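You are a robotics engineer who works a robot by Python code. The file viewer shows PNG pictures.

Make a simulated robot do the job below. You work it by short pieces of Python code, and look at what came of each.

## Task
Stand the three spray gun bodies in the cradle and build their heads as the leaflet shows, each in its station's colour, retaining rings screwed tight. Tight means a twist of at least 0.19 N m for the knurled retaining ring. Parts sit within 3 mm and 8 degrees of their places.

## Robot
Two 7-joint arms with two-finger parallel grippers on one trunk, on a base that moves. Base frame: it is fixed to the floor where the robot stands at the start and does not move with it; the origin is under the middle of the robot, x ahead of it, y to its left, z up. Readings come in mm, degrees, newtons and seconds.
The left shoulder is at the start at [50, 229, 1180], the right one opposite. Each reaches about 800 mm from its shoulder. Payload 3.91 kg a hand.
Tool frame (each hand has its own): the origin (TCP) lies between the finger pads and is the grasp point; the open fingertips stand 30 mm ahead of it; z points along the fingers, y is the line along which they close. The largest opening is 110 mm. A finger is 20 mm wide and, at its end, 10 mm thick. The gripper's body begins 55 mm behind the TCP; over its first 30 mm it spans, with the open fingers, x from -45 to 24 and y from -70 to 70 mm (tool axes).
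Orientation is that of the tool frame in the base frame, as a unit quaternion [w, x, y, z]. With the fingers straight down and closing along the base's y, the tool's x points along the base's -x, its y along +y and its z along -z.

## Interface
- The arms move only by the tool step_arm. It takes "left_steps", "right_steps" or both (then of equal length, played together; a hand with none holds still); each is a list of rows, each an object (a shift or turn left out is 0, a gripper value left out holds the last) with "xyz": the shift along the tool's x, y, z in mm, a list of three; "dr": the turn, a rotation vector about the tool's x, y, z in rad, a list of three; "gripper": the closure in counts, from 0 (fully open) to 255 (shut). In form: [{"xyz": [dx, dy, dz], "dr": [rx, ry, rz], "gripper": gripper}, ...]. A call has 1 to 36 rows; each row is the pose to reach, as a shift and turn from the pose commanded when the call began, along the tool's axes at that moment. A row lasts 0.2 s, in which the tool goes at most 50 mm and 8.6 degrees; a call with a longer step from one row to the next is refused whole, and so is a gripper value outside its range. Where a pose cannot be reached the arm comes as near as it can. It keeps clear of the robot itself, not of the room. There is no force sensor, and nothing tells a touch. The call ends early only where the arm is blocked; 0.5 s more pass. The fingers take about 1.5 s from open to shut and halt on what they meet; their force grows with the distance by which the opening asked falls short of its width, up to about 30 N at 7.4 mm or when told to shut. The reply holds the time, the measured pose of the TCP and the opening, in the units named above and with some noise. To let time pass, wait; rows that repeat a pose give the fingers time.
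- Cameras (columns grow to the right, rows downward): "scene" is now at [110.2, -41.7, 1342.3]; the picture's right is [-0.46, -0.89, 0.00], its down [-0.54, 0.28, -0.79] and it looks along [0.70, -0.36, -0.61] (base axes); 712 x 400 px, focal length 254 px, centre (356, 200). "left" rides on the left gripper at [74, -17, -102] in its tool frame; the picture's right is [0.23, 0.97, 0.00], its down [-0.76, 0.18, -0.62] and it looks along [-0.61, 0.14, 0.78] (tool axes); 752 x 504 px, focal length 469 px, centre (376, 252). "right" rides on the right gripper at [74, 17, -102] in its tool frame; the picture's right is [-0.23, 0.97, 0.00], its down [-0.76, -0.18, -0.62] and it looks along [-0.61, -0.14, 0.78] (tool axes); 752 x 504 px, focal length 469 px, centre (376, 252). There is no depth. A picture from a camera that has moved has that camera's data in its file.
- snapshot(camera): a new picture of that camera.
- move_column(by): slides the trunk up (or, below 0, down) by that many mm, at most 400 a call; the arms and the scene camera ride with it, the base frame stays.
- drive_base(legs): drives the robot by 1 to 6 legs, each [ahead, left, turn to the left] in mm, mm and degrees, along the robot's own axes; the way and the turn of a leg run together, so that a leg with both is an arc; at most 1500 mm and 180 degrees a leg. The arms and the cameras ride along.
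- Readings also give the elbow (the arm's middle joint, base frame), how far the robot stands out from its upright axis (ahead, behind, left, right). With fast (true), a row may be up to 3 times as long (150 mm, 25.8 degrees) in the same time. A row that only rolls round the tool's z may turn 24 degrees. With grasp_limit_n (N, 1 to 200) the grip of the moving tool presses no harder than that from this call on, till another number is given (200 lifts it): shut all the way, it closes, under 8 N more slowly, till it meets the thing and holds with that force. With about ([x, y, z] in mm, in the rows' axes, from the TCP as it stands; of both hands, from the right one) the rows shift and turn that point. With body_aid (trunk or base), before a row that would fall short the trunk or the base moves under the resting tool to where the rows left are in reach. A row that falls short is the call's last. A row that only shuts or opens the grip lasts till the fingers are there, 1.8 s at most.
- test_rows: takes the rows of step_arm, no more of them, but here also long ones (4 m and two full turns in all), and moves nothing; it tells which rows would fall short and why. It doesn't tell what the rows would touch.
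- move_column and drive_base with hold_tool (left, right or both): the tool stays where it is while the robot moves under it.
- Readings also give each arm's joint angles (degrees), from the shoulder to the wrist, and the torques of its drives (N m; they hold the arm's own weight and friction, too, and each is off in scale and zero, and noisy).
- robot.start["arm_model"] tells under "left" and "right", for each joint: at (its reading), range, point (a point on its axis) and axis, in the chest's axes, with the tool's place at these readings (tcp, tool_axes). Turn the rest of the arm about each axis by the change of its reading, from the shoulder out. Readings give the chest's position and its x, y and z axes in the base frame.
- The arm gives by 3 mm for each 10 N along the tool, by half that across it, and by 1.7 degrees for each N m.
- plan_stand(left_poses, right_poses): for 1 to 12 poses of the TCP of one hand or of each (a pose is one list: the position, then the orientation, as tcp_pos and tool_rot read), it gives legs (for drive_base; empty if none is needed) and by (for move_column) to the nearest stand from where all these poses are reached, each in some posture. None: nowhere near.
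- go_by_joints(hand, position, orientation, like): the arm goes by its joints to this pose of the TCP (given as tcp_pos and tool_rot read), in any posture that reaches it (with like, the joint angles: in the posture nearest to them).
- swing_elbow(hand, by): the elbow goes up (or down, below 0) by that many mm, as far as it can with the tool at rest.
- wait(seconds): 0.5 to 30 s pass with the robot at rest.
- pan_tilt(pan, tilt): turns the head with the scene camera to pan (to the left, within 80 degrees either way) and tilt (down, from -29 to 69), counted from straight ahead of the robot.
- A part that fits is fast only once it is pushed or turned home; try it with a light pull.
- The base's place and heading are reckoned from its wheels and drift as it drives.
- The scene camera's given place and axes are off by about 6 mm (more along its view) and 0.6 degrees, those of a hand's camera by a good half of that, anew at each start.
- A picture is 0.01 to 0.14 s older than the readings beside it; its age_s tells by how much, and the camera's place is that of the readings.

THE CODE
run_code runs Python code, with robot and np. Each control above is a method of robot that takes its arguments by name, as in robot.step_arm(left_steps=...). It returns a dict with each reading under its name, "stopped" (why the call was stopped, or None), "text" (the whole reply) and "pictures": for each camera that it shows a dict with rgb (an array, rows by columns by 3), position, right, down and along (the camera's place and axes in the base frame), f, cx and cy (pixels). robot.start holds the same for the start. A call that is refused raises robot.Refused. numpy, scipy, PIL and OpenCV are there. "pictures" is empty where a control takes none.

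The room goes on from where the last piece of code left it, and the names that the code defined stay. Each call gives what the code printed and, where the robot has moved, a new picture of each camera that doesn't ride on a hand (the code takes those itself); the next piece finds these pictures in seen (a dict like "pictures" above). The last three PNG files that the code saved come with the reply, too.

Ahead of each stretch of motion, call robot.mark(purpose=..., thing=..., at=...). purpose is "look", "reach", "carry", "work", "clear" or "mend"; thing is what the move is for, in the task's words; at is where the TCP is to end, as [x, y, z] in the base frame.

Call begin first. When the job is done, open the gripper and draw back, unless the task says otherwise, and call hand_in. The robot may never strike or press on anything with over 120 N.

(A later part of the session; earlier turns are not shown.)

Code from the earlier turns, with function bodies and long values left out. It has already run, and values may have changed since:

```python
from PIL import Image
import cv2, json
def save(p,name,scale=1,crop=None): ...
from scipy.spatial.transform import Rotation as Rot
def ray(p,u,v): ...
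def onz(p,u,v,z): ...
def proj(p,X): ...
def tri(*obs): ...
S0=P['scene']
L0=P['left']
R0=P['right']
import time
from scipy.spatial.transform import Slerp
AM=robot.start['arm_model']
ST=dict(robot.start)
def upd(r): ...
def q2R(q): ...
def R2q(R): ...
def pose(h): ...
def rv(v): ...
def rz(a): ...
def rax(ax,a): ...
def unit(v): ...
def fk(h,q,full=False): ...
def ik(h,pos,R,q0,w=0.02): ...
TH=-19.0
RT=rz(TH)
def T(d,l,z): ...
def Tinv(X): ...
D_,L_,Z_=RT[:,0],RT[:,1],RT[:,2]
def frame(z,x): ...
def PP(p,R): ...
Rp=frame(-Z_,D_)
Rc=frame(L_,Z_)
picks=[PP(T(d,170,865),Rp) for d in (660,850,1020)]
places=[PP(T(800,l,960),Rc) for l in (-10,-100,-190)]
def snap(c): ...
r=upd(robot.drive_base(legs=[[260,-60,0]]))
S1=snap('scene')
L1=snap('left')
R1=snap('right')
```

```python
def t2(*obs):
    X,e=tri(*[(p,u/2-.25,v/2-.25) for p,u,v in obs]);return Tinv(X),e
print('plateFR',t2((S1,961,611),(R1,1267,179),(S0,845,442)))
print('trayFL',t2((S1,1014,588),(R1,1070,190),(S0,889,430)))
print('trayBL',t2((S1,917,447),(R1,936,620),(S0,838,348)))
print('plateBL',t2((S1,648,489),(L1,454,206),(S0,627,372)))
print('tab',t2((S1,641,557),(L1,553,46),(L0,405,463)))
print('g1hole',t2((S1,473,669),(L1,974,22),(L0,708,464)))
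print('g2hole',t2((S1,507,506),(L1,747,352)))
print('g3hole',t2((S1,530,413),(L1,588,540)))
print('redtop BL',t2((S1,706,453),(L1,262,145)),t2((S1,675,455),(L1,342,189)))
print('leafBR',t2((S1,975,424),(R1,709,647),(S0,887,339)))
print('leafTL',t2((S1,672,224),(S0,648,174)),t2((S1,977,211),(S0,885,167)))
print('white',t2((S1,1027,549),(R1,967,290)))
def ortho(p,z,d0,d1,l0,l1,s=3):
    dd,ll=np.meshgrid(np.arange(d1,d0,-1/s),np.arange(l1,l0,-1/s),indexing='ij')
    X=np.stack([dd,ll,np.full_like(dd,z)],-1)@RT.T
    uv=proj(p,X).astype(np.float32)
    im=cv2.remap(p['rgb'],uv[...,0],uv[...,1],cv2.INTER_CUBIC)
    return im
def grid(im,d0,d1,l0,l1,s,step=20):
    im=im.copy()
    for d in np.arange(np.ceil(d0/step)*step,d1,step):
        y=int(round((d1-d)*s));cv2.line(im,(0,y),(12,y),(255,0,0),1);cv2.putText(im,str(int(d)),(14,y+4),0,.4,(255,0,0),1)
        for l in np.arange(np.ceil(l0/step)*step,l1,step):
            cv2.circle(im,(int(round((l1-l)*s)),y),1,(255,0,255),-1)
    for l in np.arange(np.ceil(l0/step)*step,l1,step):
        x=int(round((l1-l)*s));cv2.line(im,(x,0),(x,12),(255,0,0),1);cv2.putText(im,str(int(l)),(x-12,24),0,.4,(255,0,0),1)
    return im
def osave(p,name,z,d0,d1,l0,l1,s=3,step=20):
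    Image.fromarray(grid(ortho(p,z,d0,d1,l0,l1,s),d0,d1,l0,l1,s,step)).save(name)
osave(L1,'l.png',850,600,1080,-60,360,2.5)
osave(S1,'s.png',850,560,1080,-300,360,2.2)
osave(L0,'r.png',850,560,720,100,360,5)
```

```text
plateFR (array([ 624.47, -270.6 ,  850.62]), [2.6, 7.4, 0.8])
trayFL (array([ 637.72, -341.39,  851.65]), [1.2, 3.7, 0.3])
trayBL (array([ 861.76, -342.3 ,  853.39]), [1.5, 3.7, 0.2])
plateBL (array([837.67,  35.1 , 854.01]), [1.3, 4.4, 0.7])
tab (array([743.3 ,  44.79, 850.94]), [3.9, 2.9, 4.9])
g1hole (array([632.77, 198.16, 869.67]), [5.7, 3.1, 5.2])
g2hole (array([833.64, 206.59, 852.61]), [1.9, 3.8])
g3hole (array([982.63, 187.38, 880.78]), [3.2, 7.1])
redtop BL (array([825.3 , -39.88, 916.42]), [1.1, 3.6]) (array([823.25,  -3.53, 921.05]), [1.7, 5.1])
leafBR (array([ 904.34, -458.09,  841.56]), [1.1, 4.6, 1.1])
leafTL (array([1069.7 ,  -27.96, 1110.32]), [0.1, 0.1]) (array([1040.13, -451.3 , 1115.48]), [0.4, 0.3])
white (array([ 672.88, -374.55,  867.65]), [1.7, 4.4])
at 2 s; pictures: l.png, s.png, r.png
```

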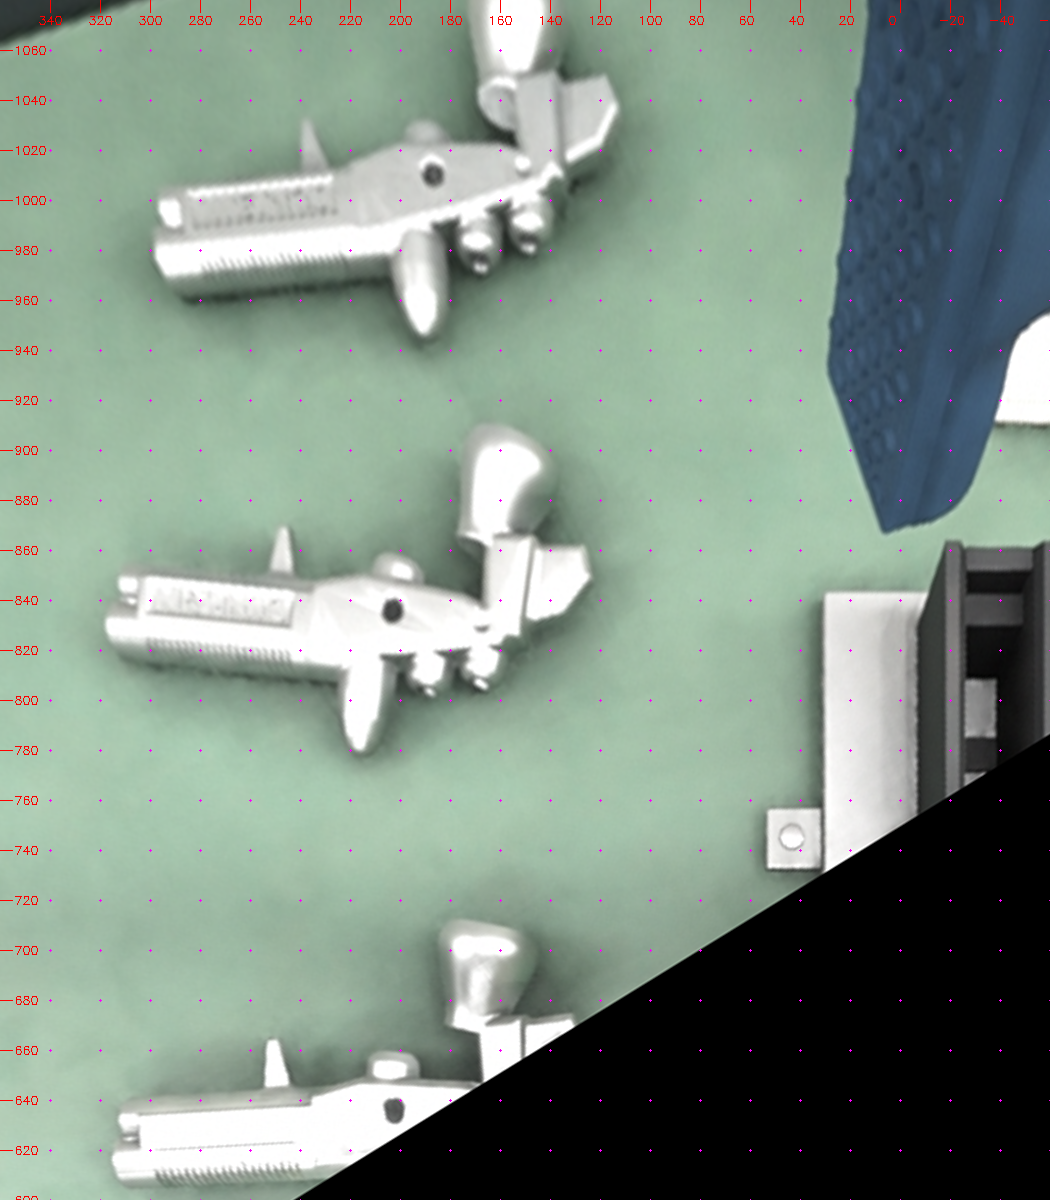

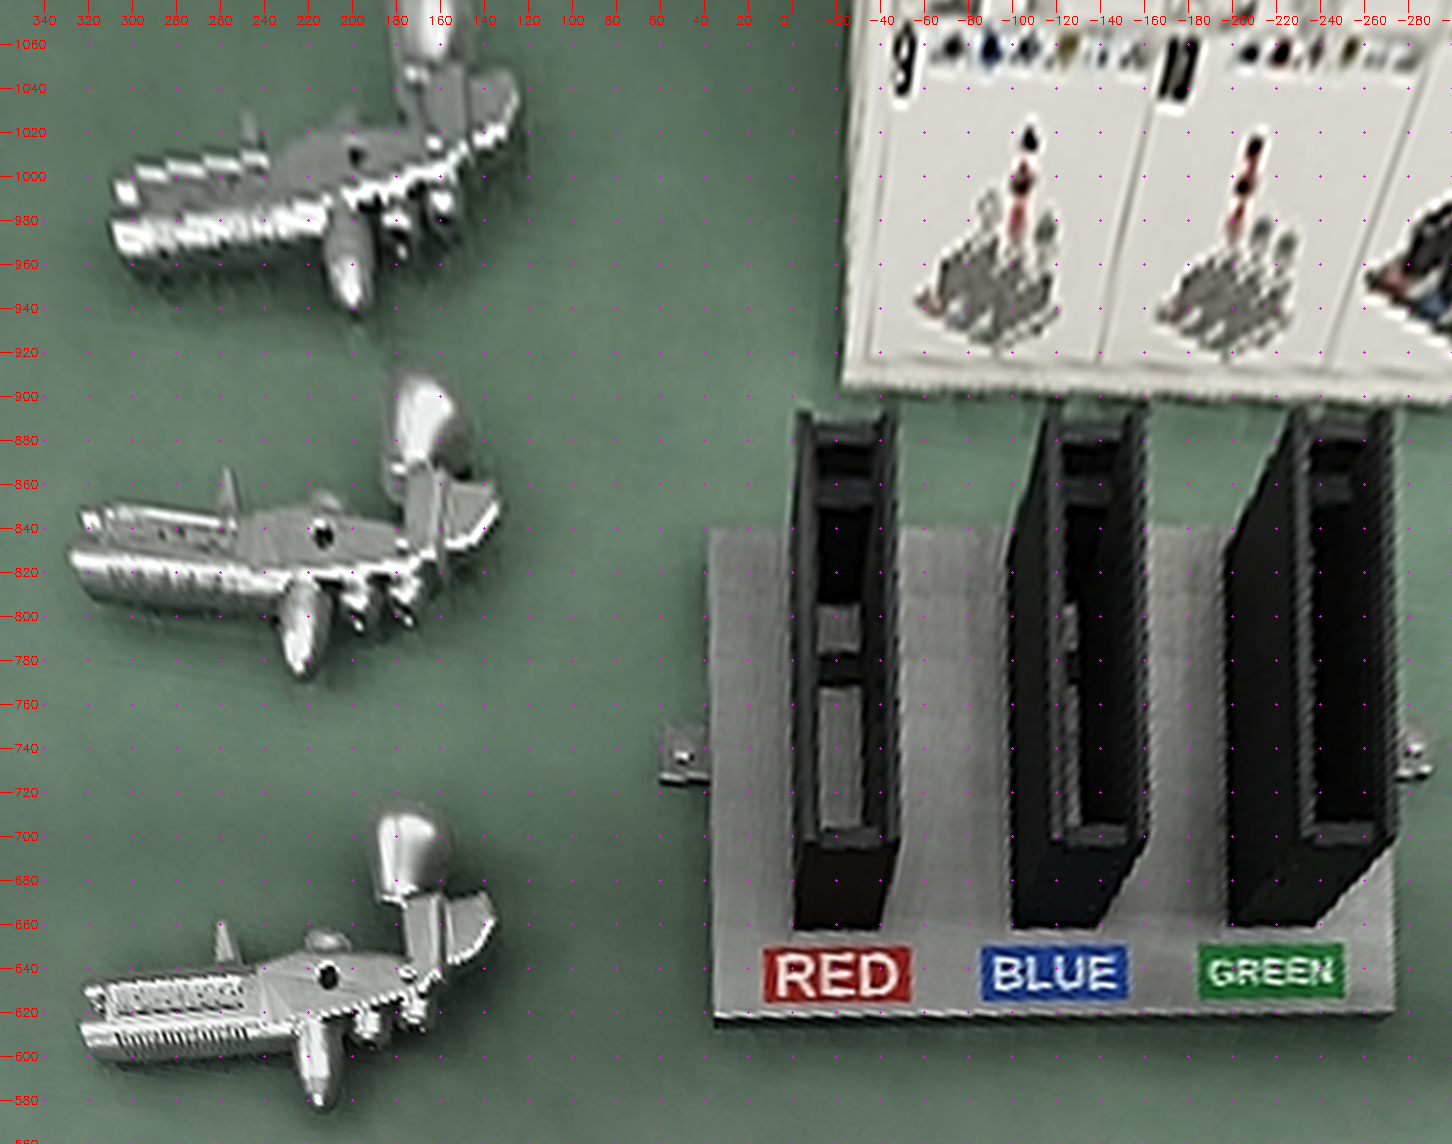

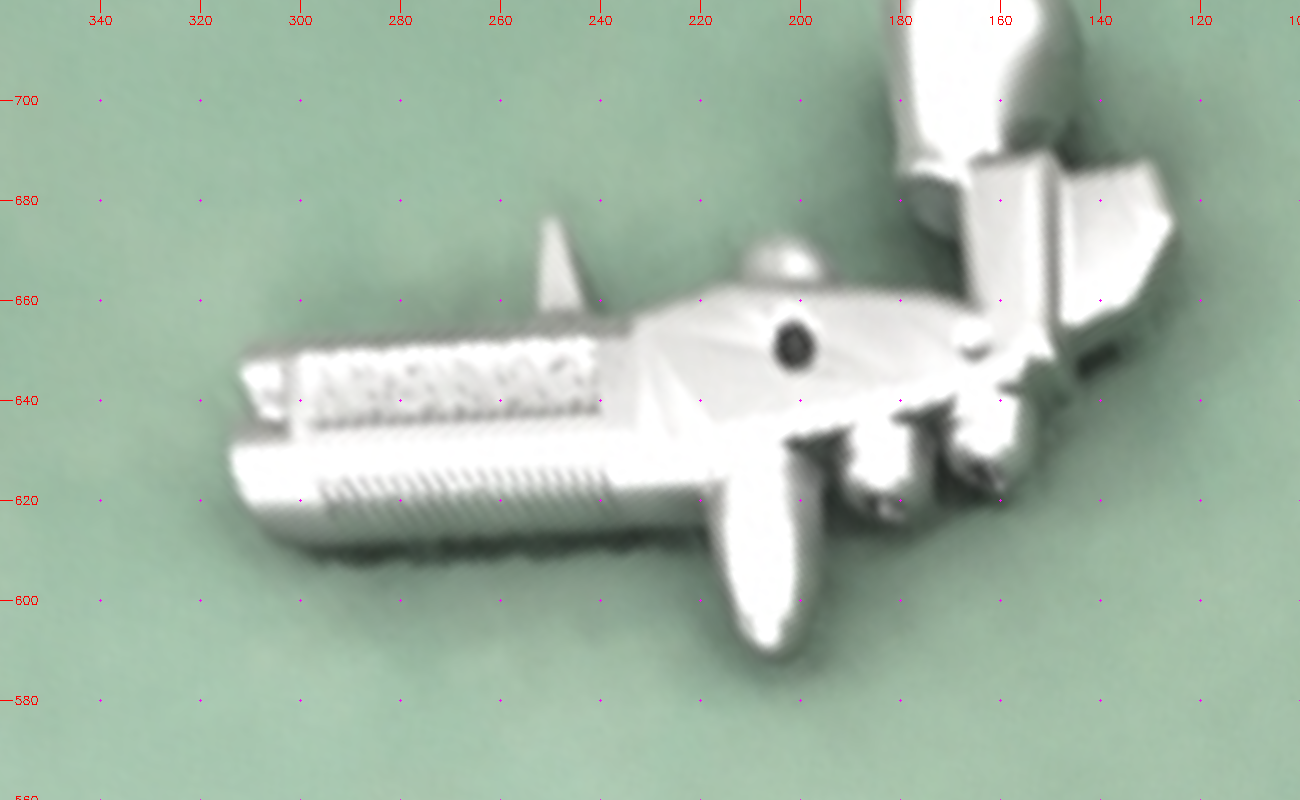

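```python
ps=[snap('right') for i in range(8)]
print(np.array([p['position'] for p in ps]))
print(np.array([p['along'] for p in ps])*100)
print(np.std([p['rgb'].astype(float) for p in ps],0).mean())
CAMT={'left':np.array([74,-17,-102.]),'right':np.array([74,17,-102.])}
CAMR={}
for h,p in(('left',L0),('right',R0)):
    R=q2R(robot.start[h+'_tool_rot'])
    CAMR[h]=R.T@np.stack([p['right'],p['down'],p['along']],1)
    u,s,vt=np.linalg.svd(CAMR[h]);CAMR[h]=u@vt
    print(np.round(CAMR[h]*1000))
def interp(poses,vmax=40,wmax=7.5,ease=True,n=None):
    # poses: list of (p,R); gives rows' absolute poses along a smooth path
    from scipy.interpolate import PchipInterpolator
    ps=np.array([p for p,R in poses],float);Rs=Rot.from_matrix(np.array([R for p,R in poses]))
    seg=[max(np.linalg.norm(ps[i+1]-ps[i])/vmax,np.degrees((Rs[i].inv()*Rs[i+1]).magnitude())/wmax,1e-3) for i in range(len(ps)-1)]
    s=np.r_[0,np.cumsum(seg)]
    f=PchipInterpolator(s,ps) if len(ps)>2 else (lambda t:ps[0]+np.outer(t/s[-1],ps[1]-ps[0]))
    sl=Slerp(s,Rs)
    N=n or max(1,int(np.ceil(s[-1]+(1.5 if ease and s[-1]>1 else 0))))
    while True:
        w=np.ones(N)
        if ease and N>=4: w[0]=.55;w[-1]=.35;w[-2]=.75
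        t=np.clip(np.cumsum(w)/w.sum()*s[-1],0,s[-1])
        Pp=f(t);Rr=sl(t)
        allp=np.vstack([ps[:1],Pp]);allr=Rot.concatenate([Rs[0],Rr])
        if np.linalg.norm(np.diff(allp,axis=0),axis=1).max()<49 and np.degrees((allr[:-1].inv()*allr[1:]).magnitude()).max()<8.45: break
        N+=1
    return [(Pp[i],Rr[i].as_matrix()) for i in range(N)]
def torows(p0,R0,path,grip=None):
    rows=[]
    for i,(p,R) in enumerate(path):
        row={'xyz':[float(v) for v in R0.T@(p-p0)],'dr':[float(v) for v in Rot.from_matrix(R0.T@R).as_rotvec()]}
        g=grip[i] if isinstance(grip,(list,np.ndarray)) else grip
        if g is not None: row['gripper']=int(round(g))
        rows.append(row)
    return rows
def campose(h,target,dirn,dist,uv,up):
    # hand pose that shows target at pixel uv, seen along dirn; 'up' = world direction that picture-down shall follow
    c=unit([(uv[0]-376)/468.9,(uv[1]-252)/468.9,1])
    A=frame(c,[0,1,0]);B=frame(dirn,up)
    Rc=B@A.T;R=Rc@CAMR[h].T
    return np.asarray(target)-unit(dirn)*dist-R@CAMT[h],R
lc=T(975,-330,968);nrm=T(.875,0,-.485)
pA,RA=campose('right',lc,nrm,370,(376,165),Z_)
print(Tinv(pA),RT.T@RA)
p0,R0_=pose('right')
print(robot.test_rows(right_steps=torows(p0,R0_,interp([(p0,R0_),(pA,RA)])))['text'])
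```

```text
[[ 344.4 -616.3 1198.6]
 [ 344.4 -616.3 1198.6]
 [ 344.4 -616.3 1198.6]
 [ 344.4 -616.3 1198.6]
 [ 344.4 -616.3 1198.6]
 [ 344.4 -616.3 1198.6]
 [ 344.4 -616.3 1198.6]
 [ 344.4 -616.3 1198.6]]
[[ 60.55 -14.5  -78.26]
 [ 60.55 -14.5  -78.26]
 [ 60.55 -14.5  -78.26]
 [ 60.55 -14.5  -78.26]
 [ 60.55 -14.5  -78.26]
 [ 60.55 -14.5  -78.26]
 [ 60.55 -14.5  -78.26]
 [ 60.55 -14.5  -78.26]]
6.862761425344668
[[ 228. -761. -607.]
 [ 974.  178.  143.]
 [  -1. -624.  782.]]
[[-227. -761. -607.]
 [ 974. -177. -142.]
 [   0. -624.  782.]]
[ 770.57 -329.7  1103.04] [[-0.82 -0.19  0.54]
 [-0.23  0.97  0.  ]
 [-0.53 -0.12 -0.84]]
every row is in reach
at 2 s; pictures: scene
```

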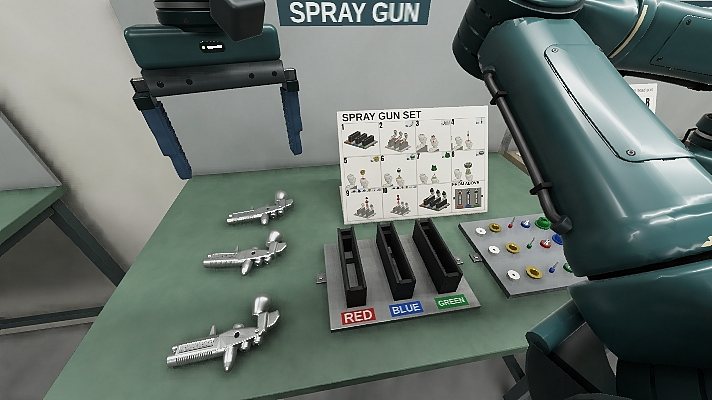

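```python
def snapavg(c,n=4):
    ps=[snap(c) for i in range(n)]
    p=dict(ps[-1]);p['rgb']=np.mean([q['rgb'].astype(float) for q in ps],0).round().astype(np.uint8)
    if c!='scene':
        p['tcp']=pose(c);p['cmd']=(CMD[c][0].copy(),CMD[c][1].copy())
    p['q']=list(ST[c+'_joint angles']) if c!='scene' else None
    return p
CMD={h:pose(h) for h in('left','right')}
LOG=[]
def report(h):
    p,R=pose(h);pc,Rc=CMD[h]
    print(h,'t=%.1f'%ST['time'],'T',Tinv(p),'meas-cmd',Tinv(p-pc),np.degrees(RT.T@Rot.from_matrix(R@Rc.T).as_rotvec()),'w',ST[h+'_width'],'q',ST[h+'_joint angles'],'tq',ST[h+'_joint torques'],'elb',Tinv(ST[h+'_elbow']),'chest',ST['chest position'][2])
def play(paths,grips={},quiet=False,**kw):
    n=max(len(v) for v in paths.values())
    paths={h:list(v)+[v[-1]]*(n-len(v)) for h,v in paths.items()}
    gs={}
    for h in paths:
        g=grips.get(h)
        if isinstance(g,(list,np.ndarray)): g=list(g)+[g[-1]]*(n-len(g))
        else: g=[g]*n
        gs[h]=g
    for i in range(0,n,36):
        args={h+'_steps':torows(*CMD[h],paths[h][i:i+36],gs[h][i:i+36]) for h in paths}
        r=upd(robot.step_arm(**args,**kw))
        for h in paths: CMD[h]=paths[h][min(i+36,n)-1]
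        LOG.append((dict(CMD),{k:v for k,v in r.items() if k!='pictures'}))
        if r['stopped']:
            print('STOPPED',r['stopped']);print(r['text'])
            for h in paths: CMD[h]=pose(h)
            break
    if not quiet:
        for h in paths: report(h)
    return r
def go(h,wps,grip=None,vmax=40,wmax=7.5,**kw):
    return play({h:interp([CMD[h]]+list(wps),vmax,wmax)},{h:grip},**kw)
def test(h,wps):
    path=interp([CMD[h]]+list(wps),48,8.3,ease=False)
    if len(path)>36: path=path[1::2]+[path[-1]]
    return robot.test_rows(**{h+'_steps':torows(*CMD[h],path)})['text']
robot.mark(purpose='look',thing='leaflet',at=pA.tolist())
r=go('right',[(pA,RA)]);print(r['text'])
R2=snapavg('right',6)
im=Image.fromarray(R2['rgb']).rotate(180).resize((1880,1260),Image.LANCZOS);im.save('r.png')
print(RA.T@(R2['position']-pA))
```

```text
right t=4.2 T [ 769.88 -332.15 1102.7 ] meas-cmd [-0.68 -2.45 -0.34] [-0.23 -0.    0.05] w 109.9 q [118.5, -13.1, 96.2, 121.4, 99.3, 76.2, 73.3] tq [10.93, -0.56, -5.0, -2.46, 0.45, 0.16, 0.17] elb [ 625.82  -39.08 1323.5 ] chest 1179.2
time: 4.2
left_tcp_pos: [671.5, -117.5, 1219.1]
left_tool_rot: [0.0, 0.003, 1.0, 0.0]
left_width: 110.1
left_joint angles: [120.5, 2.4, -87.3, 72.9, -61.5, 102.0, -105.7]
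left_joint torques: [13.55, 2.49, 5.5, -2.2, 0.09, -0.08, 0.16]
left_elbow: [578.1, 161.7, 1338.5]
right_tcp_pos: [619.8, -564.7, 1102.7]
right_tool_rot: [0.272, 0.048, 0.958, -0.08]
right_width: 109.9
right_joint angles: [118.5, -13.1, 96.2, 121.4, 99.3, 76.2, 73.3]
right_joint torques: [10.93, -0.56, -5.0, -2.46, 0.45, 0.16, 0.17]
right_elbow: [579.0, -240.7, 1323.5]
right joints allow a turn about the tool's z of: [100.0, -260.0]
trunk travel left (down, up): [-400.0, 103.0]
robot x, y, heading: [261.1, -61.4, -0.3]
stands out: [458.0, 295.0, 295.0, 570.0]
chest position: [258.1, -60.1, 1179.2]
chest axes: [[1.0, -0.0071, 0.0001], [0.0071, 1.0, 0.0], [-0.0001, 0.0, 1.0]]
head pan, tilt: [-27.3, 37.8]
[  74.33   14.72 -101.55]
at 4 s; pictures: scene, r.png
```

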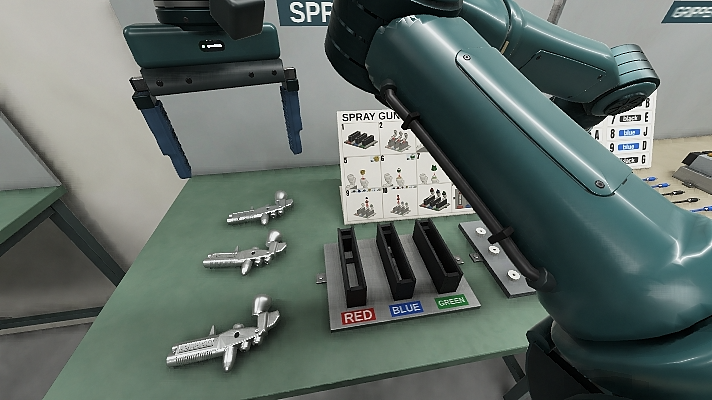

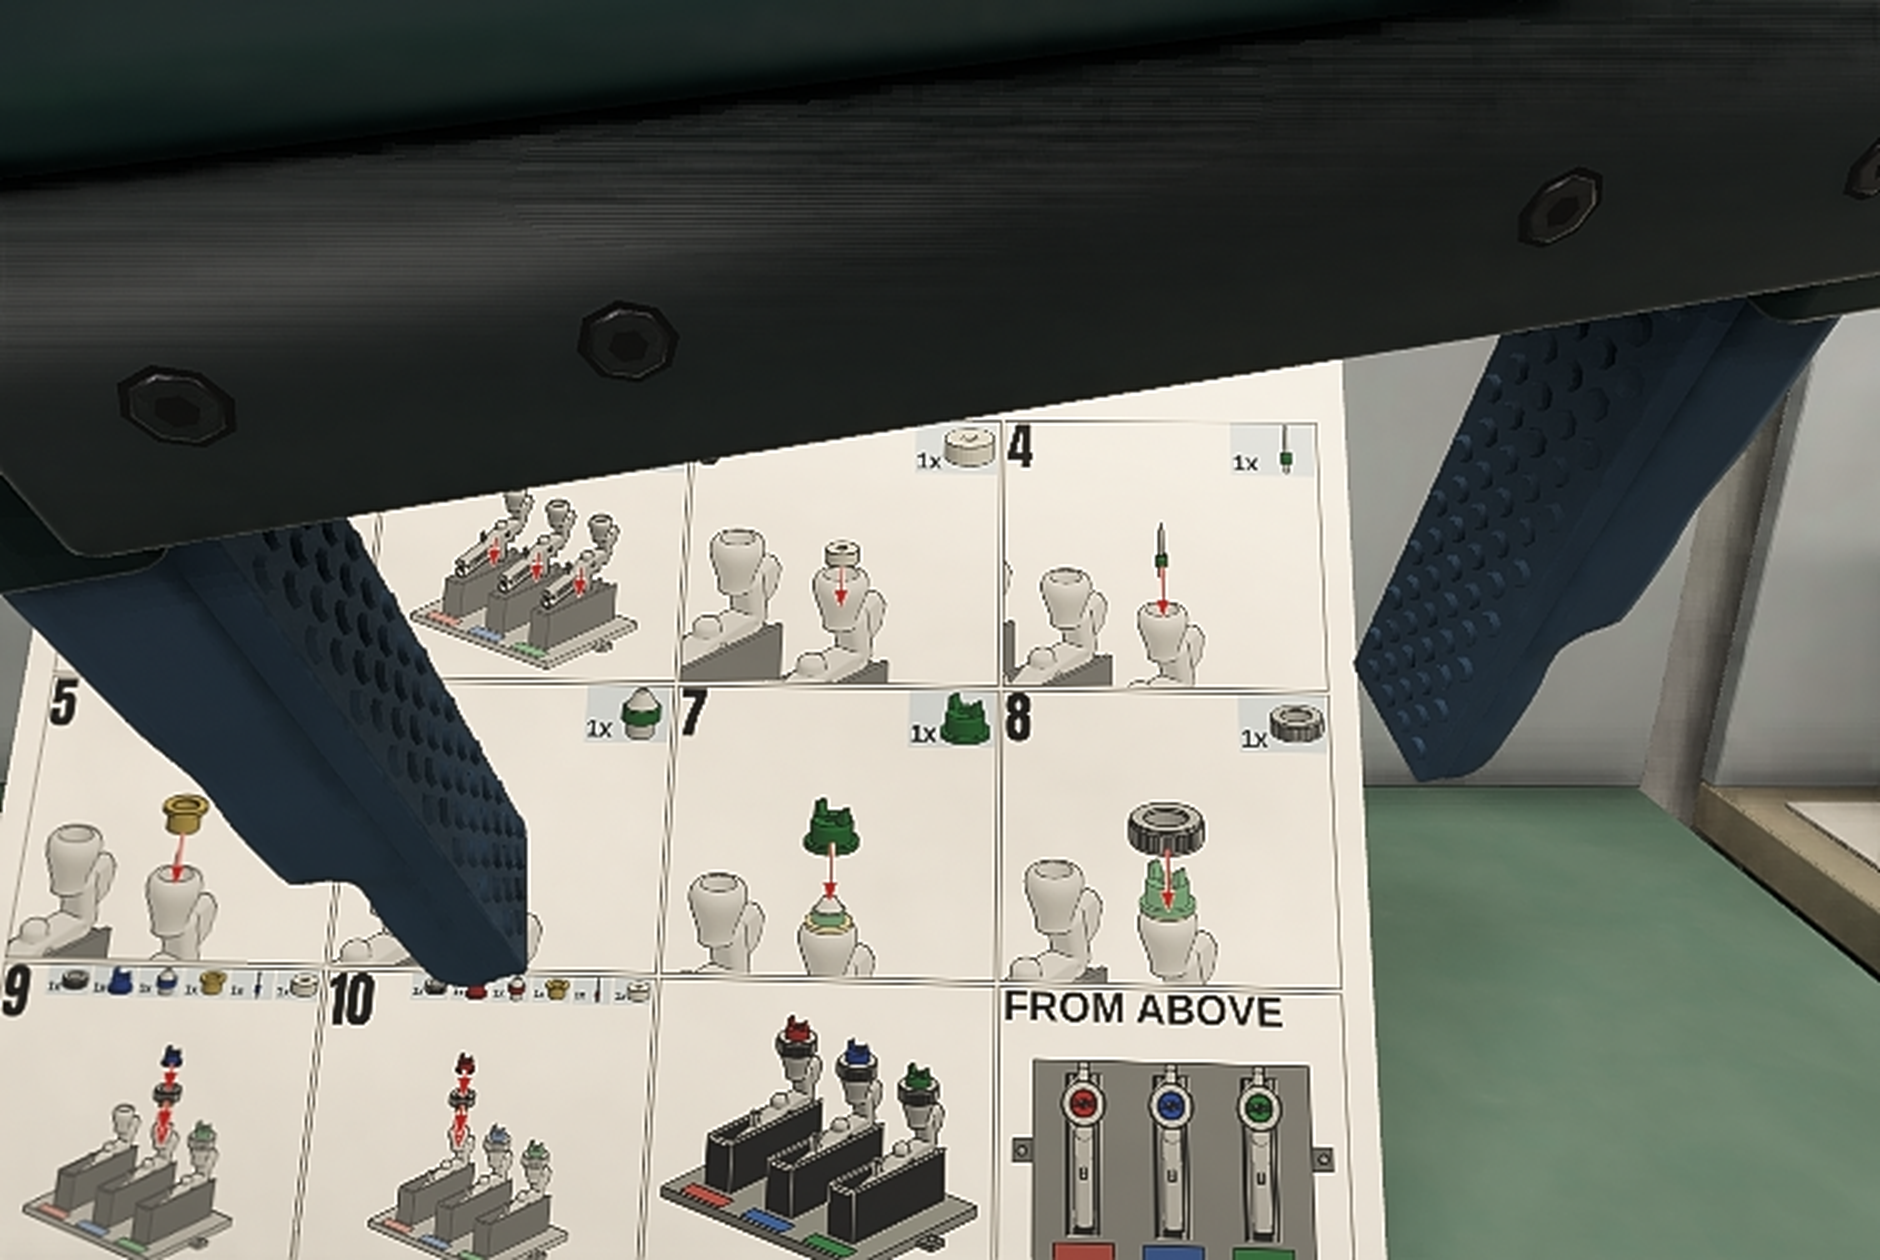

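```python
R2=snapavg('right',16)
im=Image.fromarray(R2['rgb']).rotate(180)
im.crop((255,385,545,504)).resize((290*6,119*6),Image.LANCZOS).save('a.png')
im.crop((225,160,540,395)).resize((315*5,235*5),Image.LANCZOS).save('b.png')
im.crop((150,180,270,275)).resize((120*10,95*10),Image.LANCZOS).save('c.png')
```

```text
at 4 s; pictures: a.png, b.png, c.png
```

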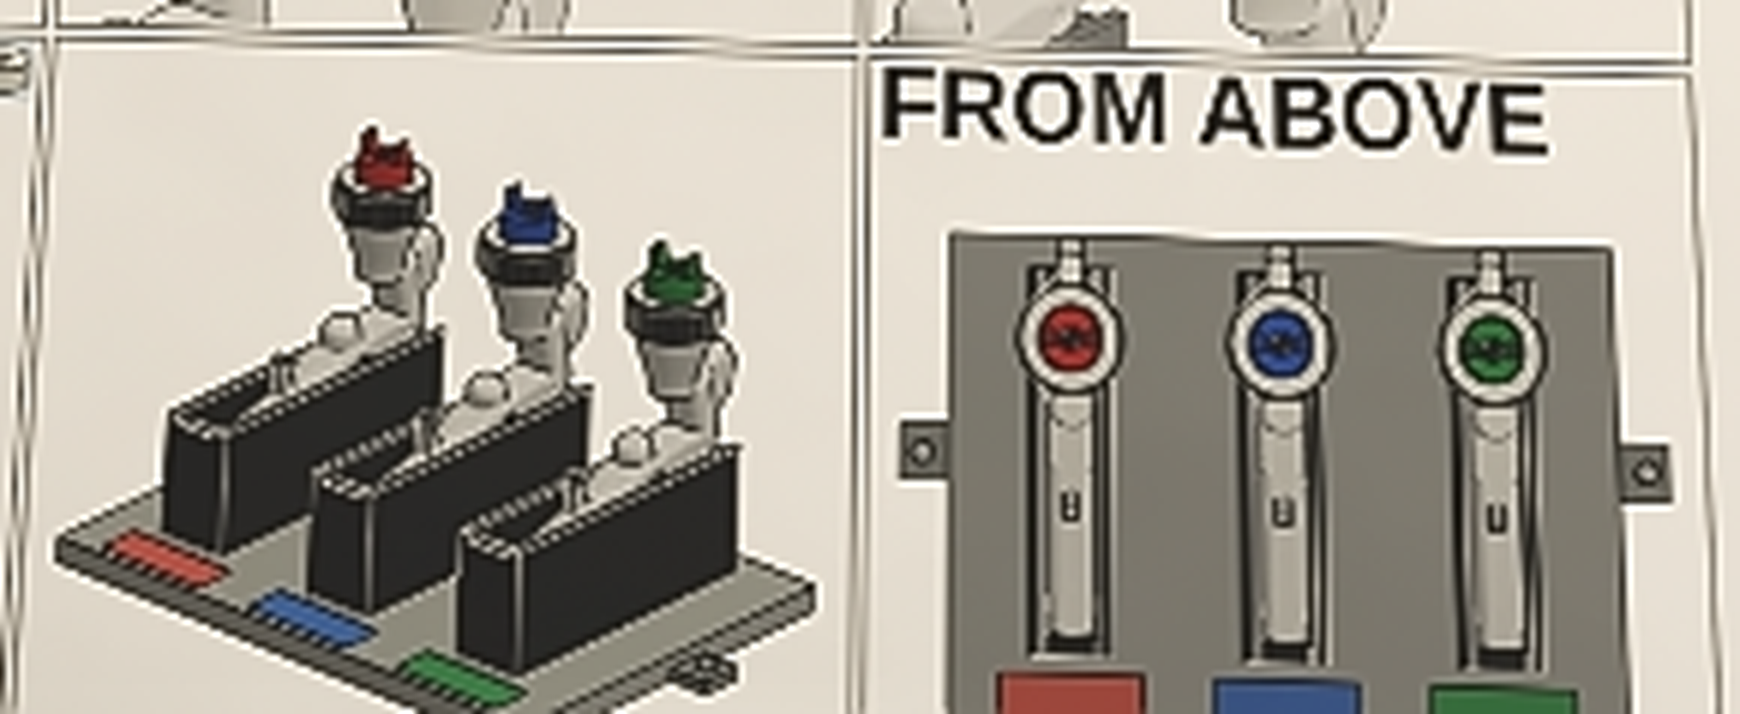

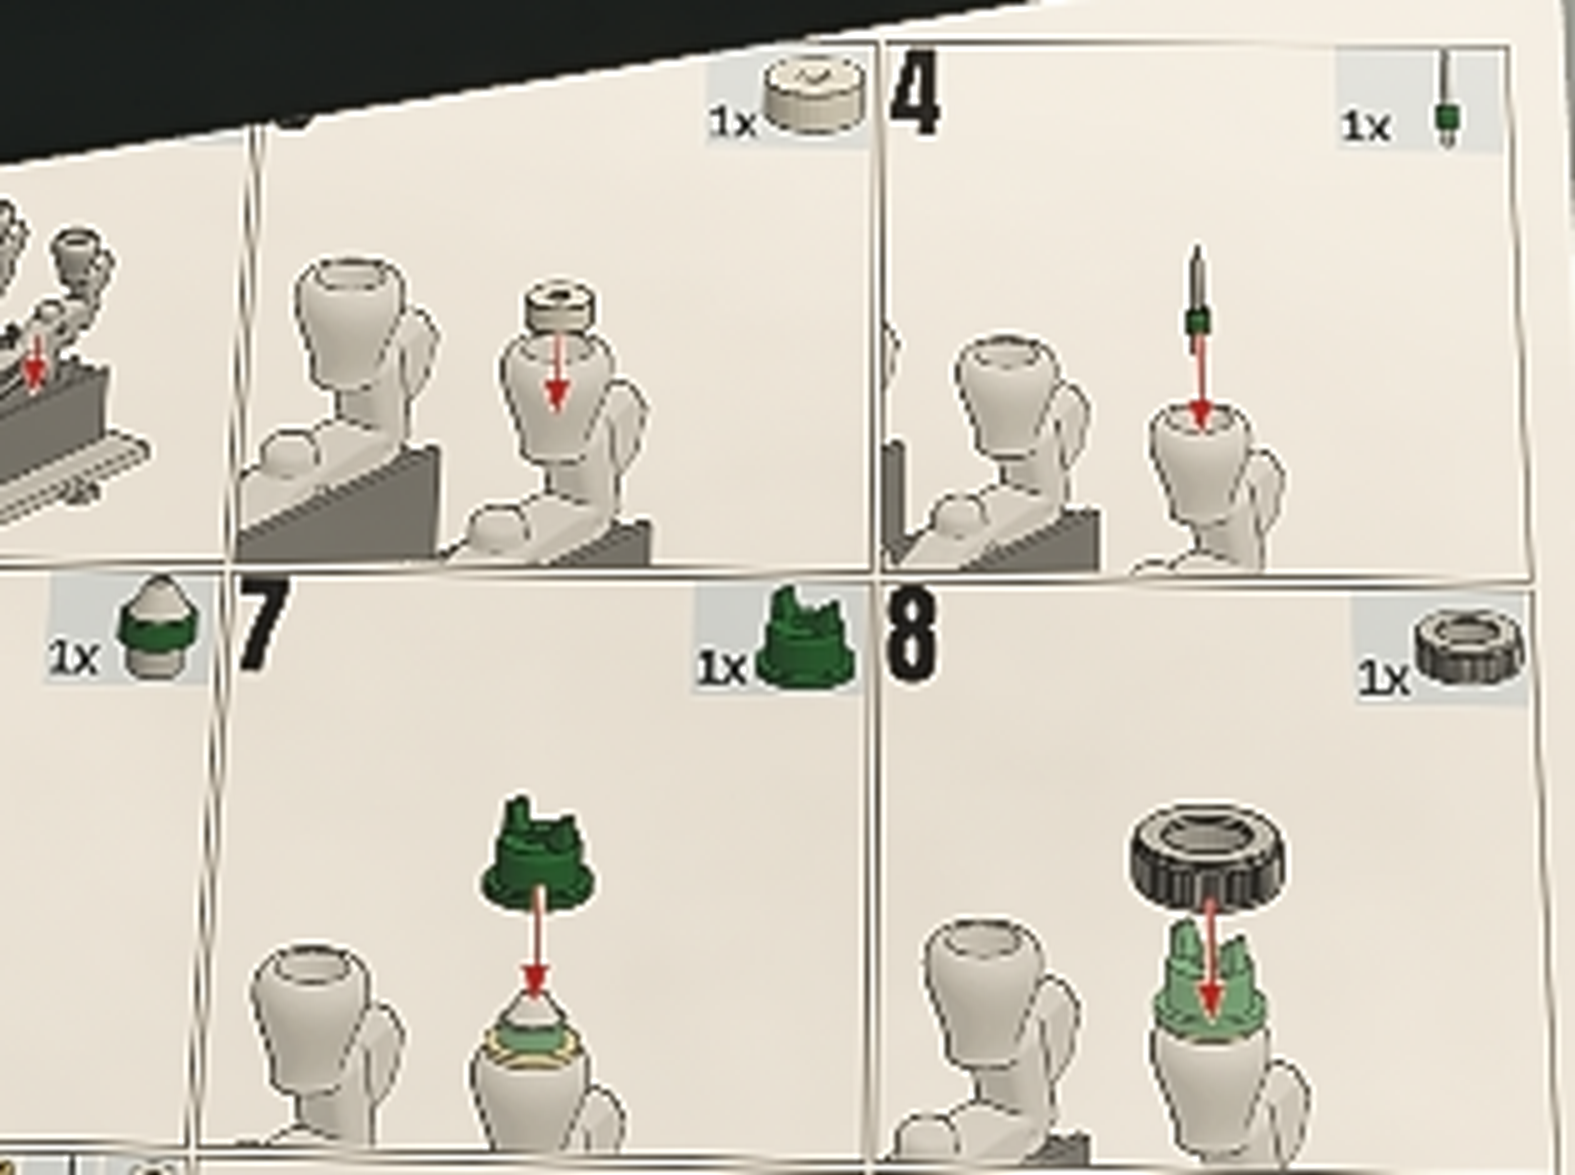

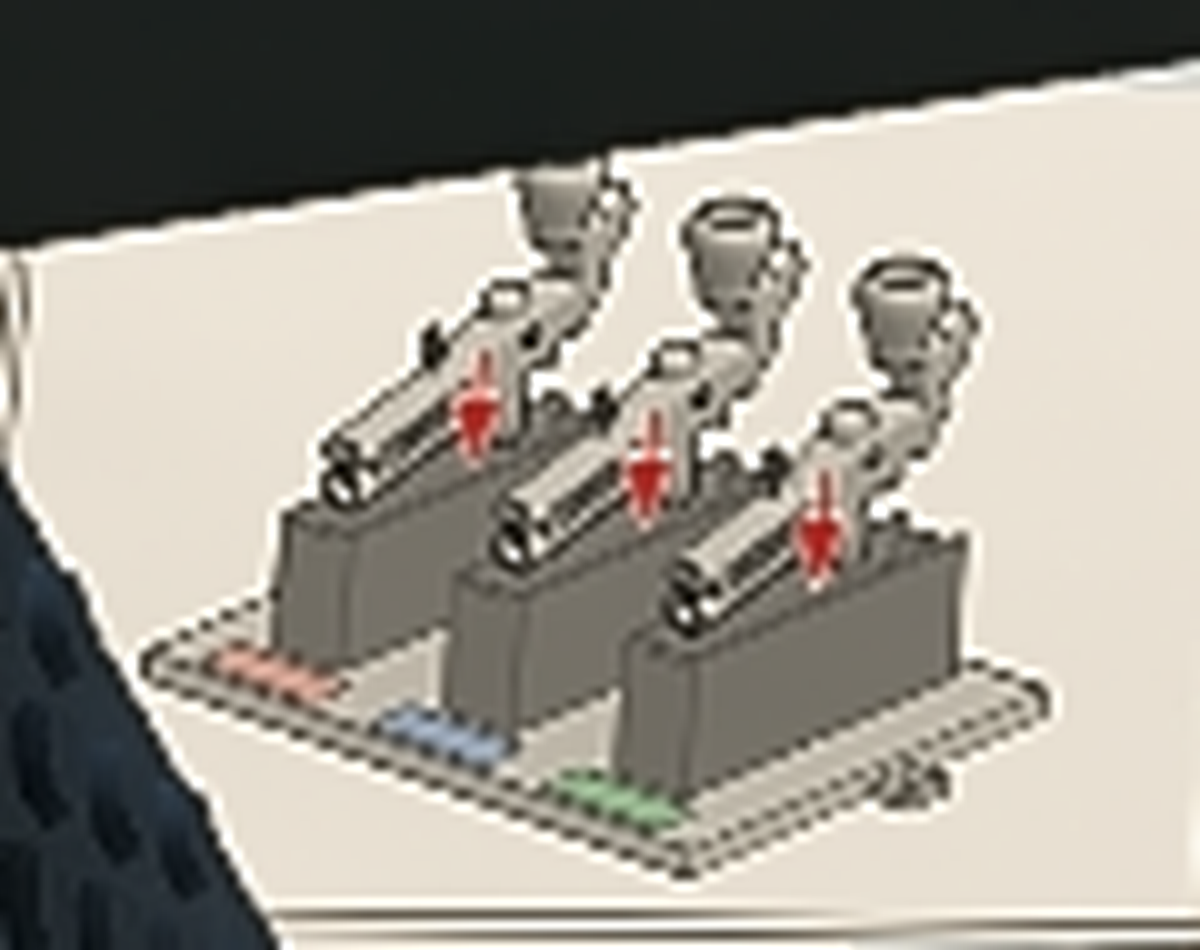

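```python
def tochest(p,R,stand):
    d0,l0,hd,z0=stand
    Rb=RT@rz(hd);return Rb.T@(p-T(d0,l0,z0)),Rb.T@R
rng=np.random.default_rng(0)
def margin(h,q):
    lo,hi=np.array(AM[h]['range']).T;return np.min(np.minimum(q-lo,hi-q))
def ikmulti(h,p,R,n=8,seeds=()):
    lo,hi=np.array(AM[h]['range']).T;out=[]
    for q0 in list(seeds)+[rng.uniform(lo*.7,hi*.7) for i in range(n)]:
        q,e,a=ik(h,p,R,q0,0.002)
        if e<1 and a<.5: out.append((margin(h,q),q))
    return sorted(out,key=lambda t:-t[0])
tg={'p1':(T(692,166,868),Rp),'p2':(T(885,160,868),Rp),'p3':(T(1055,155,868),Rp),'red':(T(795,-18,975),Rc),'green':(T(795,-218,975),Rc),'greenup':(T(795,-218,1060),Rc)}
t0=time.time()
for stand in [(355,122,34,980),(340,130,40,1080),(330,130,45,1130),(350,150,40,1180)]:
    print(stand)
    for k,(p,R) in tg.items():
        pc,Rcc=tochest(p,R,stand)
        s=ikmulti('right',pc,Rcc,4,[[80,30,60,60,50,70,-100]])
        w=pc-190*Rcc[:,2]
        print('  ',k,'dist %.0f'%np.linalg.norm(w-[50,-229,0]),[(round(m),np.round(q)) for m,q in s[:2]])
print(time.time()-t0)
```

```text
(355, 122, 34, 980)
   p1 dist 277 [(10, array([ 132.,   45., -116.,  134.,  -65.,   75.,  113.])), (5, array([ 81.,  44., -62., 134., -80., 110., 124.]))]
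   p2 dist 420 [(11, array([ -44.,  136.,   41.,  101.,  120.,  -73., -107.])), (2, array([-37., 145.,  28., 101., -50.,  64.,  66.]))]
   p3 dist 571 [(12, array([ 98., -11.,  91.,  50.,  84.,  96.,  -5.])), (11, array([ 91.,  -9.,  72.,  50., 101., 104.,  -5.]))]
   red dist 319 [(19, array([  61.,  128.,  -78.,  125.,   20.,   61., -112.])), (14, array([ 10.,  27.,  63., 125., -60., 101., -25.]))]
   green dist 457 [(2, array([-64.,  47.,  88.,  91., -15., 100., -73.])), (2, array([ -21.,   46.,   87.,   91.,  144., -113.,  135.]))]
   greenup dist 464 [(10, array([ -33.,   56.,   95.,   89.,  152., -105.,  139.])), (3, array([-12.,  57.,  90.,  89., -36., 112., -30.]))]
(340, 130, 40, 1080)
   p1 dist 246 [(2, array([  45.,   52.,  -47.,  140., -104.,  113.,  115.])), (2, array([  45.,   52.,  -47.,  140., -104.,  113.,  115.]))]
   p2 dist 400 [(14, array([-45., 133.,  23., 106., -66.,  56.,  73.])), (11, array([-43., 136.,  19., 106., -62.,  52.,  71.]))]
   p3 dist 556 [(18, array([ 91.,  -5.,  96.,  57.,  86.,  85., -11.])), (2, array([ 80.,  -5.,  75.,  57., -74., -96., 170.]))]
   red dist 349 [(21, array([  26.,  126.,  -85.,  118., -142.,  -77.,   29.])), (20, array([-46.,  33.,  63., 118., -37.,  76., -73.]))]
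   green dist 489 [(4, array([  39.,  122., -109.,   81., -151., -111.,   36.])), (4, array([-50.,  38.,  81.,  81., -29., 111., -78.]))]
   greenup dist 478 [(9, array([110., 138., -90.,  85., -13., 104., -78.])), (2, array([  38.,  133.,  -99.,   84., -150., -113.,   48.]))]
(330, 130, 45, 1130)
   p1 dist 242 [(3, array([ 78.,  68., -96., 141.,  74., -83., -61.])), (3, array([  66.,   68.,  -83.,  141., -107.,   87.,  117.]))]
   p2 dist 397 [(24, array([  49.,   70.,  -54.,  106., -103.,   91.,   77.])), (5, array([  25.,   53.,  -16.,  106.,   60., -110., -111.]))]
   p3 dist 554 [(24, array([ 87.,   1., 100.,  58.,  88.,  80., -14.])), (19, array([ 71.,   2.,  71.,  58., 116.,  96., -10.]))]
   red dist 375 [(21, array([-29.,  18.,  69., 112., 129., -94., 113.])), (17, array([-25.,  17.,  71., 112., 126., -98., 115.]))]
   green dist 515 [(2, array([  53.,  118., -128.,   73., -152., -113.,   31.])), (2, array([ -56.,   36.,   76.,   73.,  152., -113.,   89.]))]
   greenup dist 496 [(2, array([ -54.,   37.,   91.,   79.,  153., -113.,  107.])), (2, array([-54.,  37.,  91.,  79., -27., 113., -73.]))]
(350, 150, 40, 1180)
   p1 dist 254 [(6, array([  16.,   49.,  -39.,  138.,   51., -107.,  -78.])), (6, array([  48.,   61.,  -75.,  138., -120.,   89.,  115.]))]
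   p2 dist 401 [(35, array([  60.,   67.,  -76.,  106., -105.,   80.,   79.])), (32, array([  91.,   65., -115.,  106.,  -96.,   67.,   81.]))]
   p3 dist 554 [(43, array([  83.,   51., -104.,   58.,  -83.,   71.,   46.])), (27, array([  58.,   48.,  -53.,   58.,   66.,  -88., -137.]))]
   red dist 394 [(28, array([  -4.,  110.,  -76.,  107., -136.,  -86.,    9.])), (21, array([-32.,  18.,  59., 107., -52.,  94., -78.]))]
   green dist 530 [(6, array([ 110.,  133., -126.,   67.,  -14.,  109., -116.])), (2, array([ -56.,   41.,   63.,   67.,  -28.,  113., -104.]))]
   greenup dist 504 [(3, array([  52.,  122., -116.,   77.,   23.,  112., -141.])), (2, array([ -64.,   40.,   75.,   77.,  160., -110.,   88.]))]
27.517602920532227
at 4 s; pictures: none, as the robot has not moved
```

```python
def rod(a,t):
    K=np.array([[0,-a[2],a[1]],[a[2],0,-a[0]],[-a[1],a[0],0]]);return np.eye(3)+np.sin(t)*K+(1-np.cos(t))*K@K
MD={h:dict(P=np.array(AM[h]['point']),A=np.array([unit(a) for a in AM[h]['axis']]),at=np.array(AM[h]['at']),lo=np.array(AM[h]['range'])[:,0],hi=np.array(AM[h]['range'])[:,1],tcp=np.array(AM[h]['tcp']),Rt=Rot.from_matrix(np.array(AM[h]['tool_axes']).T).as_matrix()) for h in AM}
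def fkj(h,q):
    m=MD[h];R=np.eye(3);t=np.zeros(3);pts=np.zeros((7,3));ax=np.zeros((7,3))
    dq=np.radians(np.asarray(q)-m['at'])
    for i in range(7):
        p=m['P'][i];pts[i]=R@p+t;ax[i]=R@m['A'][i]
        Ri=rod(m['A'][i],dq[i]);t=R@(p-Ri@p)+t;R=R@Ri
    pos=R@m['tcp']+t
    J=np.vstack([np.cross(ax,pos-pts).T,ax.T*200])
    return pos,R@m['Rt'],pts,J
def logR(R): return Rot.from_matrix(R).as_rotvec()
def newton(h,q,p,R,it=12):
    q=np.array(q,float)
    for i in range(it):
        pos,Rt,pts,J=fkj(h,q);e=np.r_[p-pos,200*logR(R@Rt.T)]
        if np.linalg.norm(e)<.2: break
        dq=J.T@np.linalg.solve(J@J.T+25*np.eye(6),e);n=np.abs(dq).max()
        q+=np.degrees(dq*min(1,.5/n))
    return q,np.linalg.norm(e)
def swivel(h,pts):
    s,e,w=pts[1],pts[3],pts[5];n=unit(w-s);dn=unit(np.array([0,0,-1.])+n*n[2]);out=np.cross(dn,n)*(-1 if h=='right' else 1)
    return np.degrees(np.arctan2((e-s)@out,(e-s)@dn))%360
def wrap(q): return (np.asarray(q)+180)%360-180
def variants(q):
    q=wrap(q);o=[]
    for a in(0,1):
        for b in(0,1):
            x=q.copy()
            if a: x[0]+=180;x[1]=180-x[1];x[2]+=180
            if b: x[4]+=180;x[5]=-x[5];x[6]+=180
            o.append(wrap(x))
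    return o
def manifold(h,p,R,step=15):
    for k in range(30):
        q,e=newton(h,[rng.uniform(0,120),rng.uniform(0,60),rng.uniform(-90,90),90,rng.uniform(-90,90),80,0],p,R,40)
        if e<1 and 0<wrap(q)[3]<175: break
    else: return {}
    res={}
    for k in range(400):
        pos,Rt,pts,J=fkj(h,q);n=np.linalg.svd(J)[2][-1]
        if k and n@nl<0: n=-n
        nl=n;s=swivel(h,pts);b=int(round(s/step)*step)%360
        for x in variants(q):
            m=margin(h,x)
            if m>2 and abs(wrap(s-b))<4 and (b,x[5]>0) not in res: res[(b,x[5]>0)]=(m,x,pts)
        q,e=newton(h,q+n*5,p,R,4)
        if k==0:s0=s;tot=0;sp=s
        tot+=wrap(s-sp);sp=s
        if abs(tot)>362:break
    return res
def showman(h,p,R,stand,name=''):
    pc,Rcc=tochest(p,R,stand);res=manifold(h,pc,Rcc)
    print(name,'dist %.0f'%np.linalg.norm(pc-190*Rcc[:,2]-MD[h]['P'][1]))
    for k in sorted(res,key=lambda k:(k[1],k[0])):
        m,x,pts=res[k]
        if k[1] and k[0]%30==0: print('    psi',k[0],'m %.0f'%m,np.round(x),'elbow',np.round(rz(stand[2])@pts[3]+[stand[0],stand[1],stand[3]]))
print('now',swivel('right',fkj('right',ST['right_joint angles'])[2]),swivel('left',fkj('left',ST['left_joint angles'])[2]))
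tg['blue']=(T(795,-118,975),Rc)
SA=(350,80,35,1150);SB=(330,-90,3,1150)
for k in('p3','red','p2','blue'): showman('right',*tg[k],SA,k)
for k in('p1','green'): showman('right',*tg[k],SB,k)
```

```text
now 113.93546041538156 254.00992156152392
p3 dist 589
    psi 30 m 11 [ 64.   2.  30.  38. 153.  99.  15.] elbow [ 768.   69. 1031.]
    psi 60 m 18 [ 71.  -5.  60.  38. 123.  92.   7.] elbow [ 759.  101. 1060.]
    psi 90 m 15 [81. -8. 91. 38. 94. 82.  4.] elbow [ 760.  115. 1102.]
    psi 120 m 17 [ 90.  -6. 118.  38.  67.  73.   5.] elbow [ 769.  109. 1140.]
    psi 240 m 23 [  91.   27. -124.   39.  -62.   71.   41.] elbow [ 827.  -21. 1146.]
    psi 270 m 34 [ 81.  30. -89.  39. -92.  81.  44.] elbow [ 826.  -35. 1105.]
    psi 300 m 24 [  70.   27.  -57.   38. -119.   91.   41.] elbow [ 817.  -28. 1065.]
    psi 330 m 16 [  63.   20.  -25.   38. -148.   98.   34.] elbow [ 801.   -4. 1035.]
red dist 349
    psi 0 m 4 [  1.   2.  60. 118. -76. 111. -57.] elbow [550. -96. 841.]
    psi 210 m 4 [ 166.   67.  129.  118.   49.   71. -168.] elbow [ 720. -295. 1253.]
    psi 240 m 26 [  64.  107. -108.  118.   23.   55. -144.] elbow [ 638. -366. 1177.]
    psi 270 m 8 [ 115.  123. -139.  118.  -12.   52. -111.] elbow [ 564. -376. 1069.]
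    psi 300 m 26 [-40.  36.  40. 118. -43.  65. -83.] elbow [ 517. -320.  954.]
    psi 330 m 26 [-22.  19.  46. 118. -61.  84. -68.] elbow [ 511. -227.  877.]
p2 dist 444
    psi 240 m 15 [ 107.   40. -132.   94.  -77.   59.   81.] elbow [ 827.  -93. 1210.]
    psi 270 m 35 [ 81.  48. -94.  94. -97.  80.  82.] elbow [ 827. -130. 1114.]
    psi 300 m 14 [  52.   41.  -52.   94. -117.  101.   76.] elbow [ 796. -123. 1009.]
blue dist 397
    psi 210 m 15 [  19.  112.  -85.  107.   34.   81. -157.] elbow [ 666. -338. 1245.]
    psi 240 m 29 [  76.  118. -118.  107.   11.   72. -133.] elbow [ 581. -383. 1172.]
    psi 270 m 15 [ 112.  132. -129.  107.  -16.   73. -107.] elbow [ 517. -378. 1066.]
    psi 300 m 23 [-43.  33.  53. 107. -38.  84. -85.] elbow [ 495. -323.  959.]
    psi 330 m 13 [-21.  21.  62. 107. -55. 102. -68.] elbow [ 519. -235.  881.]
p1 dist 575
green dist 449
    psi 0 m 16 [ 20.   8.  12.  93. -82.  99. -65.] elbow [ 518. -358.  869.]
    psi 240 m 19 [  93.   55. -128.   93.   26.   58. -133.] elbow [ 595. -551. 1148.]
    psi 270 m 51 [  52.   59.  -70.   93.  -11.   55. -105.] elbow [ 548. -564. 1047.]
    psi 300 m 50 [ 26.  45. -29.  93. -42.  65. -83.] elbow [ 518. -522.  955.]
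    psi 330 m 33 [ 19.  26.  -5.  93. -65.  82. -70.] elbow [ 508. -443.  892.]
at 4 s; pictures: none, as the robot has not moved
```

```python
def stand_now():
    x,y,hd=ST['robot x, y, heading'];t=Tinv([x,y,0]);return (t[0],t[1],hd-TH,ST['chest position'][2])
def restand(p,R,sa,sb):
    pc,Rcc=tochest(p,R,sa);Rb=RT@rz(sb[2]);return Rb@pc+T(sb[0],sb[1],sb[3]),Rb@Rcc
SA=(352,90,36,1180);SN=stand_now();print(SN)
tgt=T(790,-18,930);cam=T(690,490,1110)
pL,RL=campose('left',tgt,tgt-cam,np.linalg.norm(tgt-cam),(376,190),Z_)
print(Tinv(pL),RT.T@RL)
showman('left',pL,RL,SA,'leftpark')
pL0,RL0=restand(pL,RL,SA,SN);print(Tinv(pL0))
print(test('left',[(pL0,RL0)]))
pR=T(835,-1,1075);showman('right',pR,Rp,SA,'lookred')
pR0,RR0=restand(pR,Rp,SA,SN);print(Tinv(pR0))
```

```text
(np.float64(266.8647847726511), np.float64(26.95100458696557), 18.7, 1179.2)
[ 713.51  368.64 1080.2 ] [[ 0.08  0.99  0.12]
 [ 0.78  0.02 -0.63]
 [-0.62  0.15 -0.77]]
leftpark dist 472
    psi 210 m 2 [ 130.   12. -145.   87.    7.   58.   66.] elbow [ 423.  491. 1365.]
    psi 240 m 30 [ 114.   26. -117.   87.  -27.   62.   90.] elbow [ 404.  556. 1289.]
    psi 270 m 41 [ 93.  29. -86.  87. -53.  74. 106.] elbow [ 405.  578. 1197.]
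    psi 300 m 22 [ 72.  23. -55.  87. -76.  93. 115.] elbow [ 425.  554. 1101.]
    psi 330 m 3 [ 59.   9. -31.  87. -95. 112. 116.] elbow [ 456.  498. 1038.]
[ 694.88  185.48 1079.4 ]
left hand would fall short: row 10, 11, 12, 13, 14, 15, 16 (row 10: joint 7 at its end (1 is at the shoulder); short by 8.0 mm and 9.0 degrees; another posture of the arm reaches the last pose; with body_aid the robot looks for a place from which the rows are in reach)
lookred dist 326
    psi 150 m 5 [151. -18. 138. 123.  41.  53. -25.] elbow [ 606.   93. 1435.]
    psi 240 m 21 [ -3. 126.   1. 123. -60.  70.  65.] elbow [ 699. -252. 1360.]
    psi 270 m 3 [ 156.   79. -144.  123.  -75.   94.   75.] elbow [ 740. -285. 1238.]
[ 700.95 -203.56 1074.2 ]
at 4 s; pictures: scene
```

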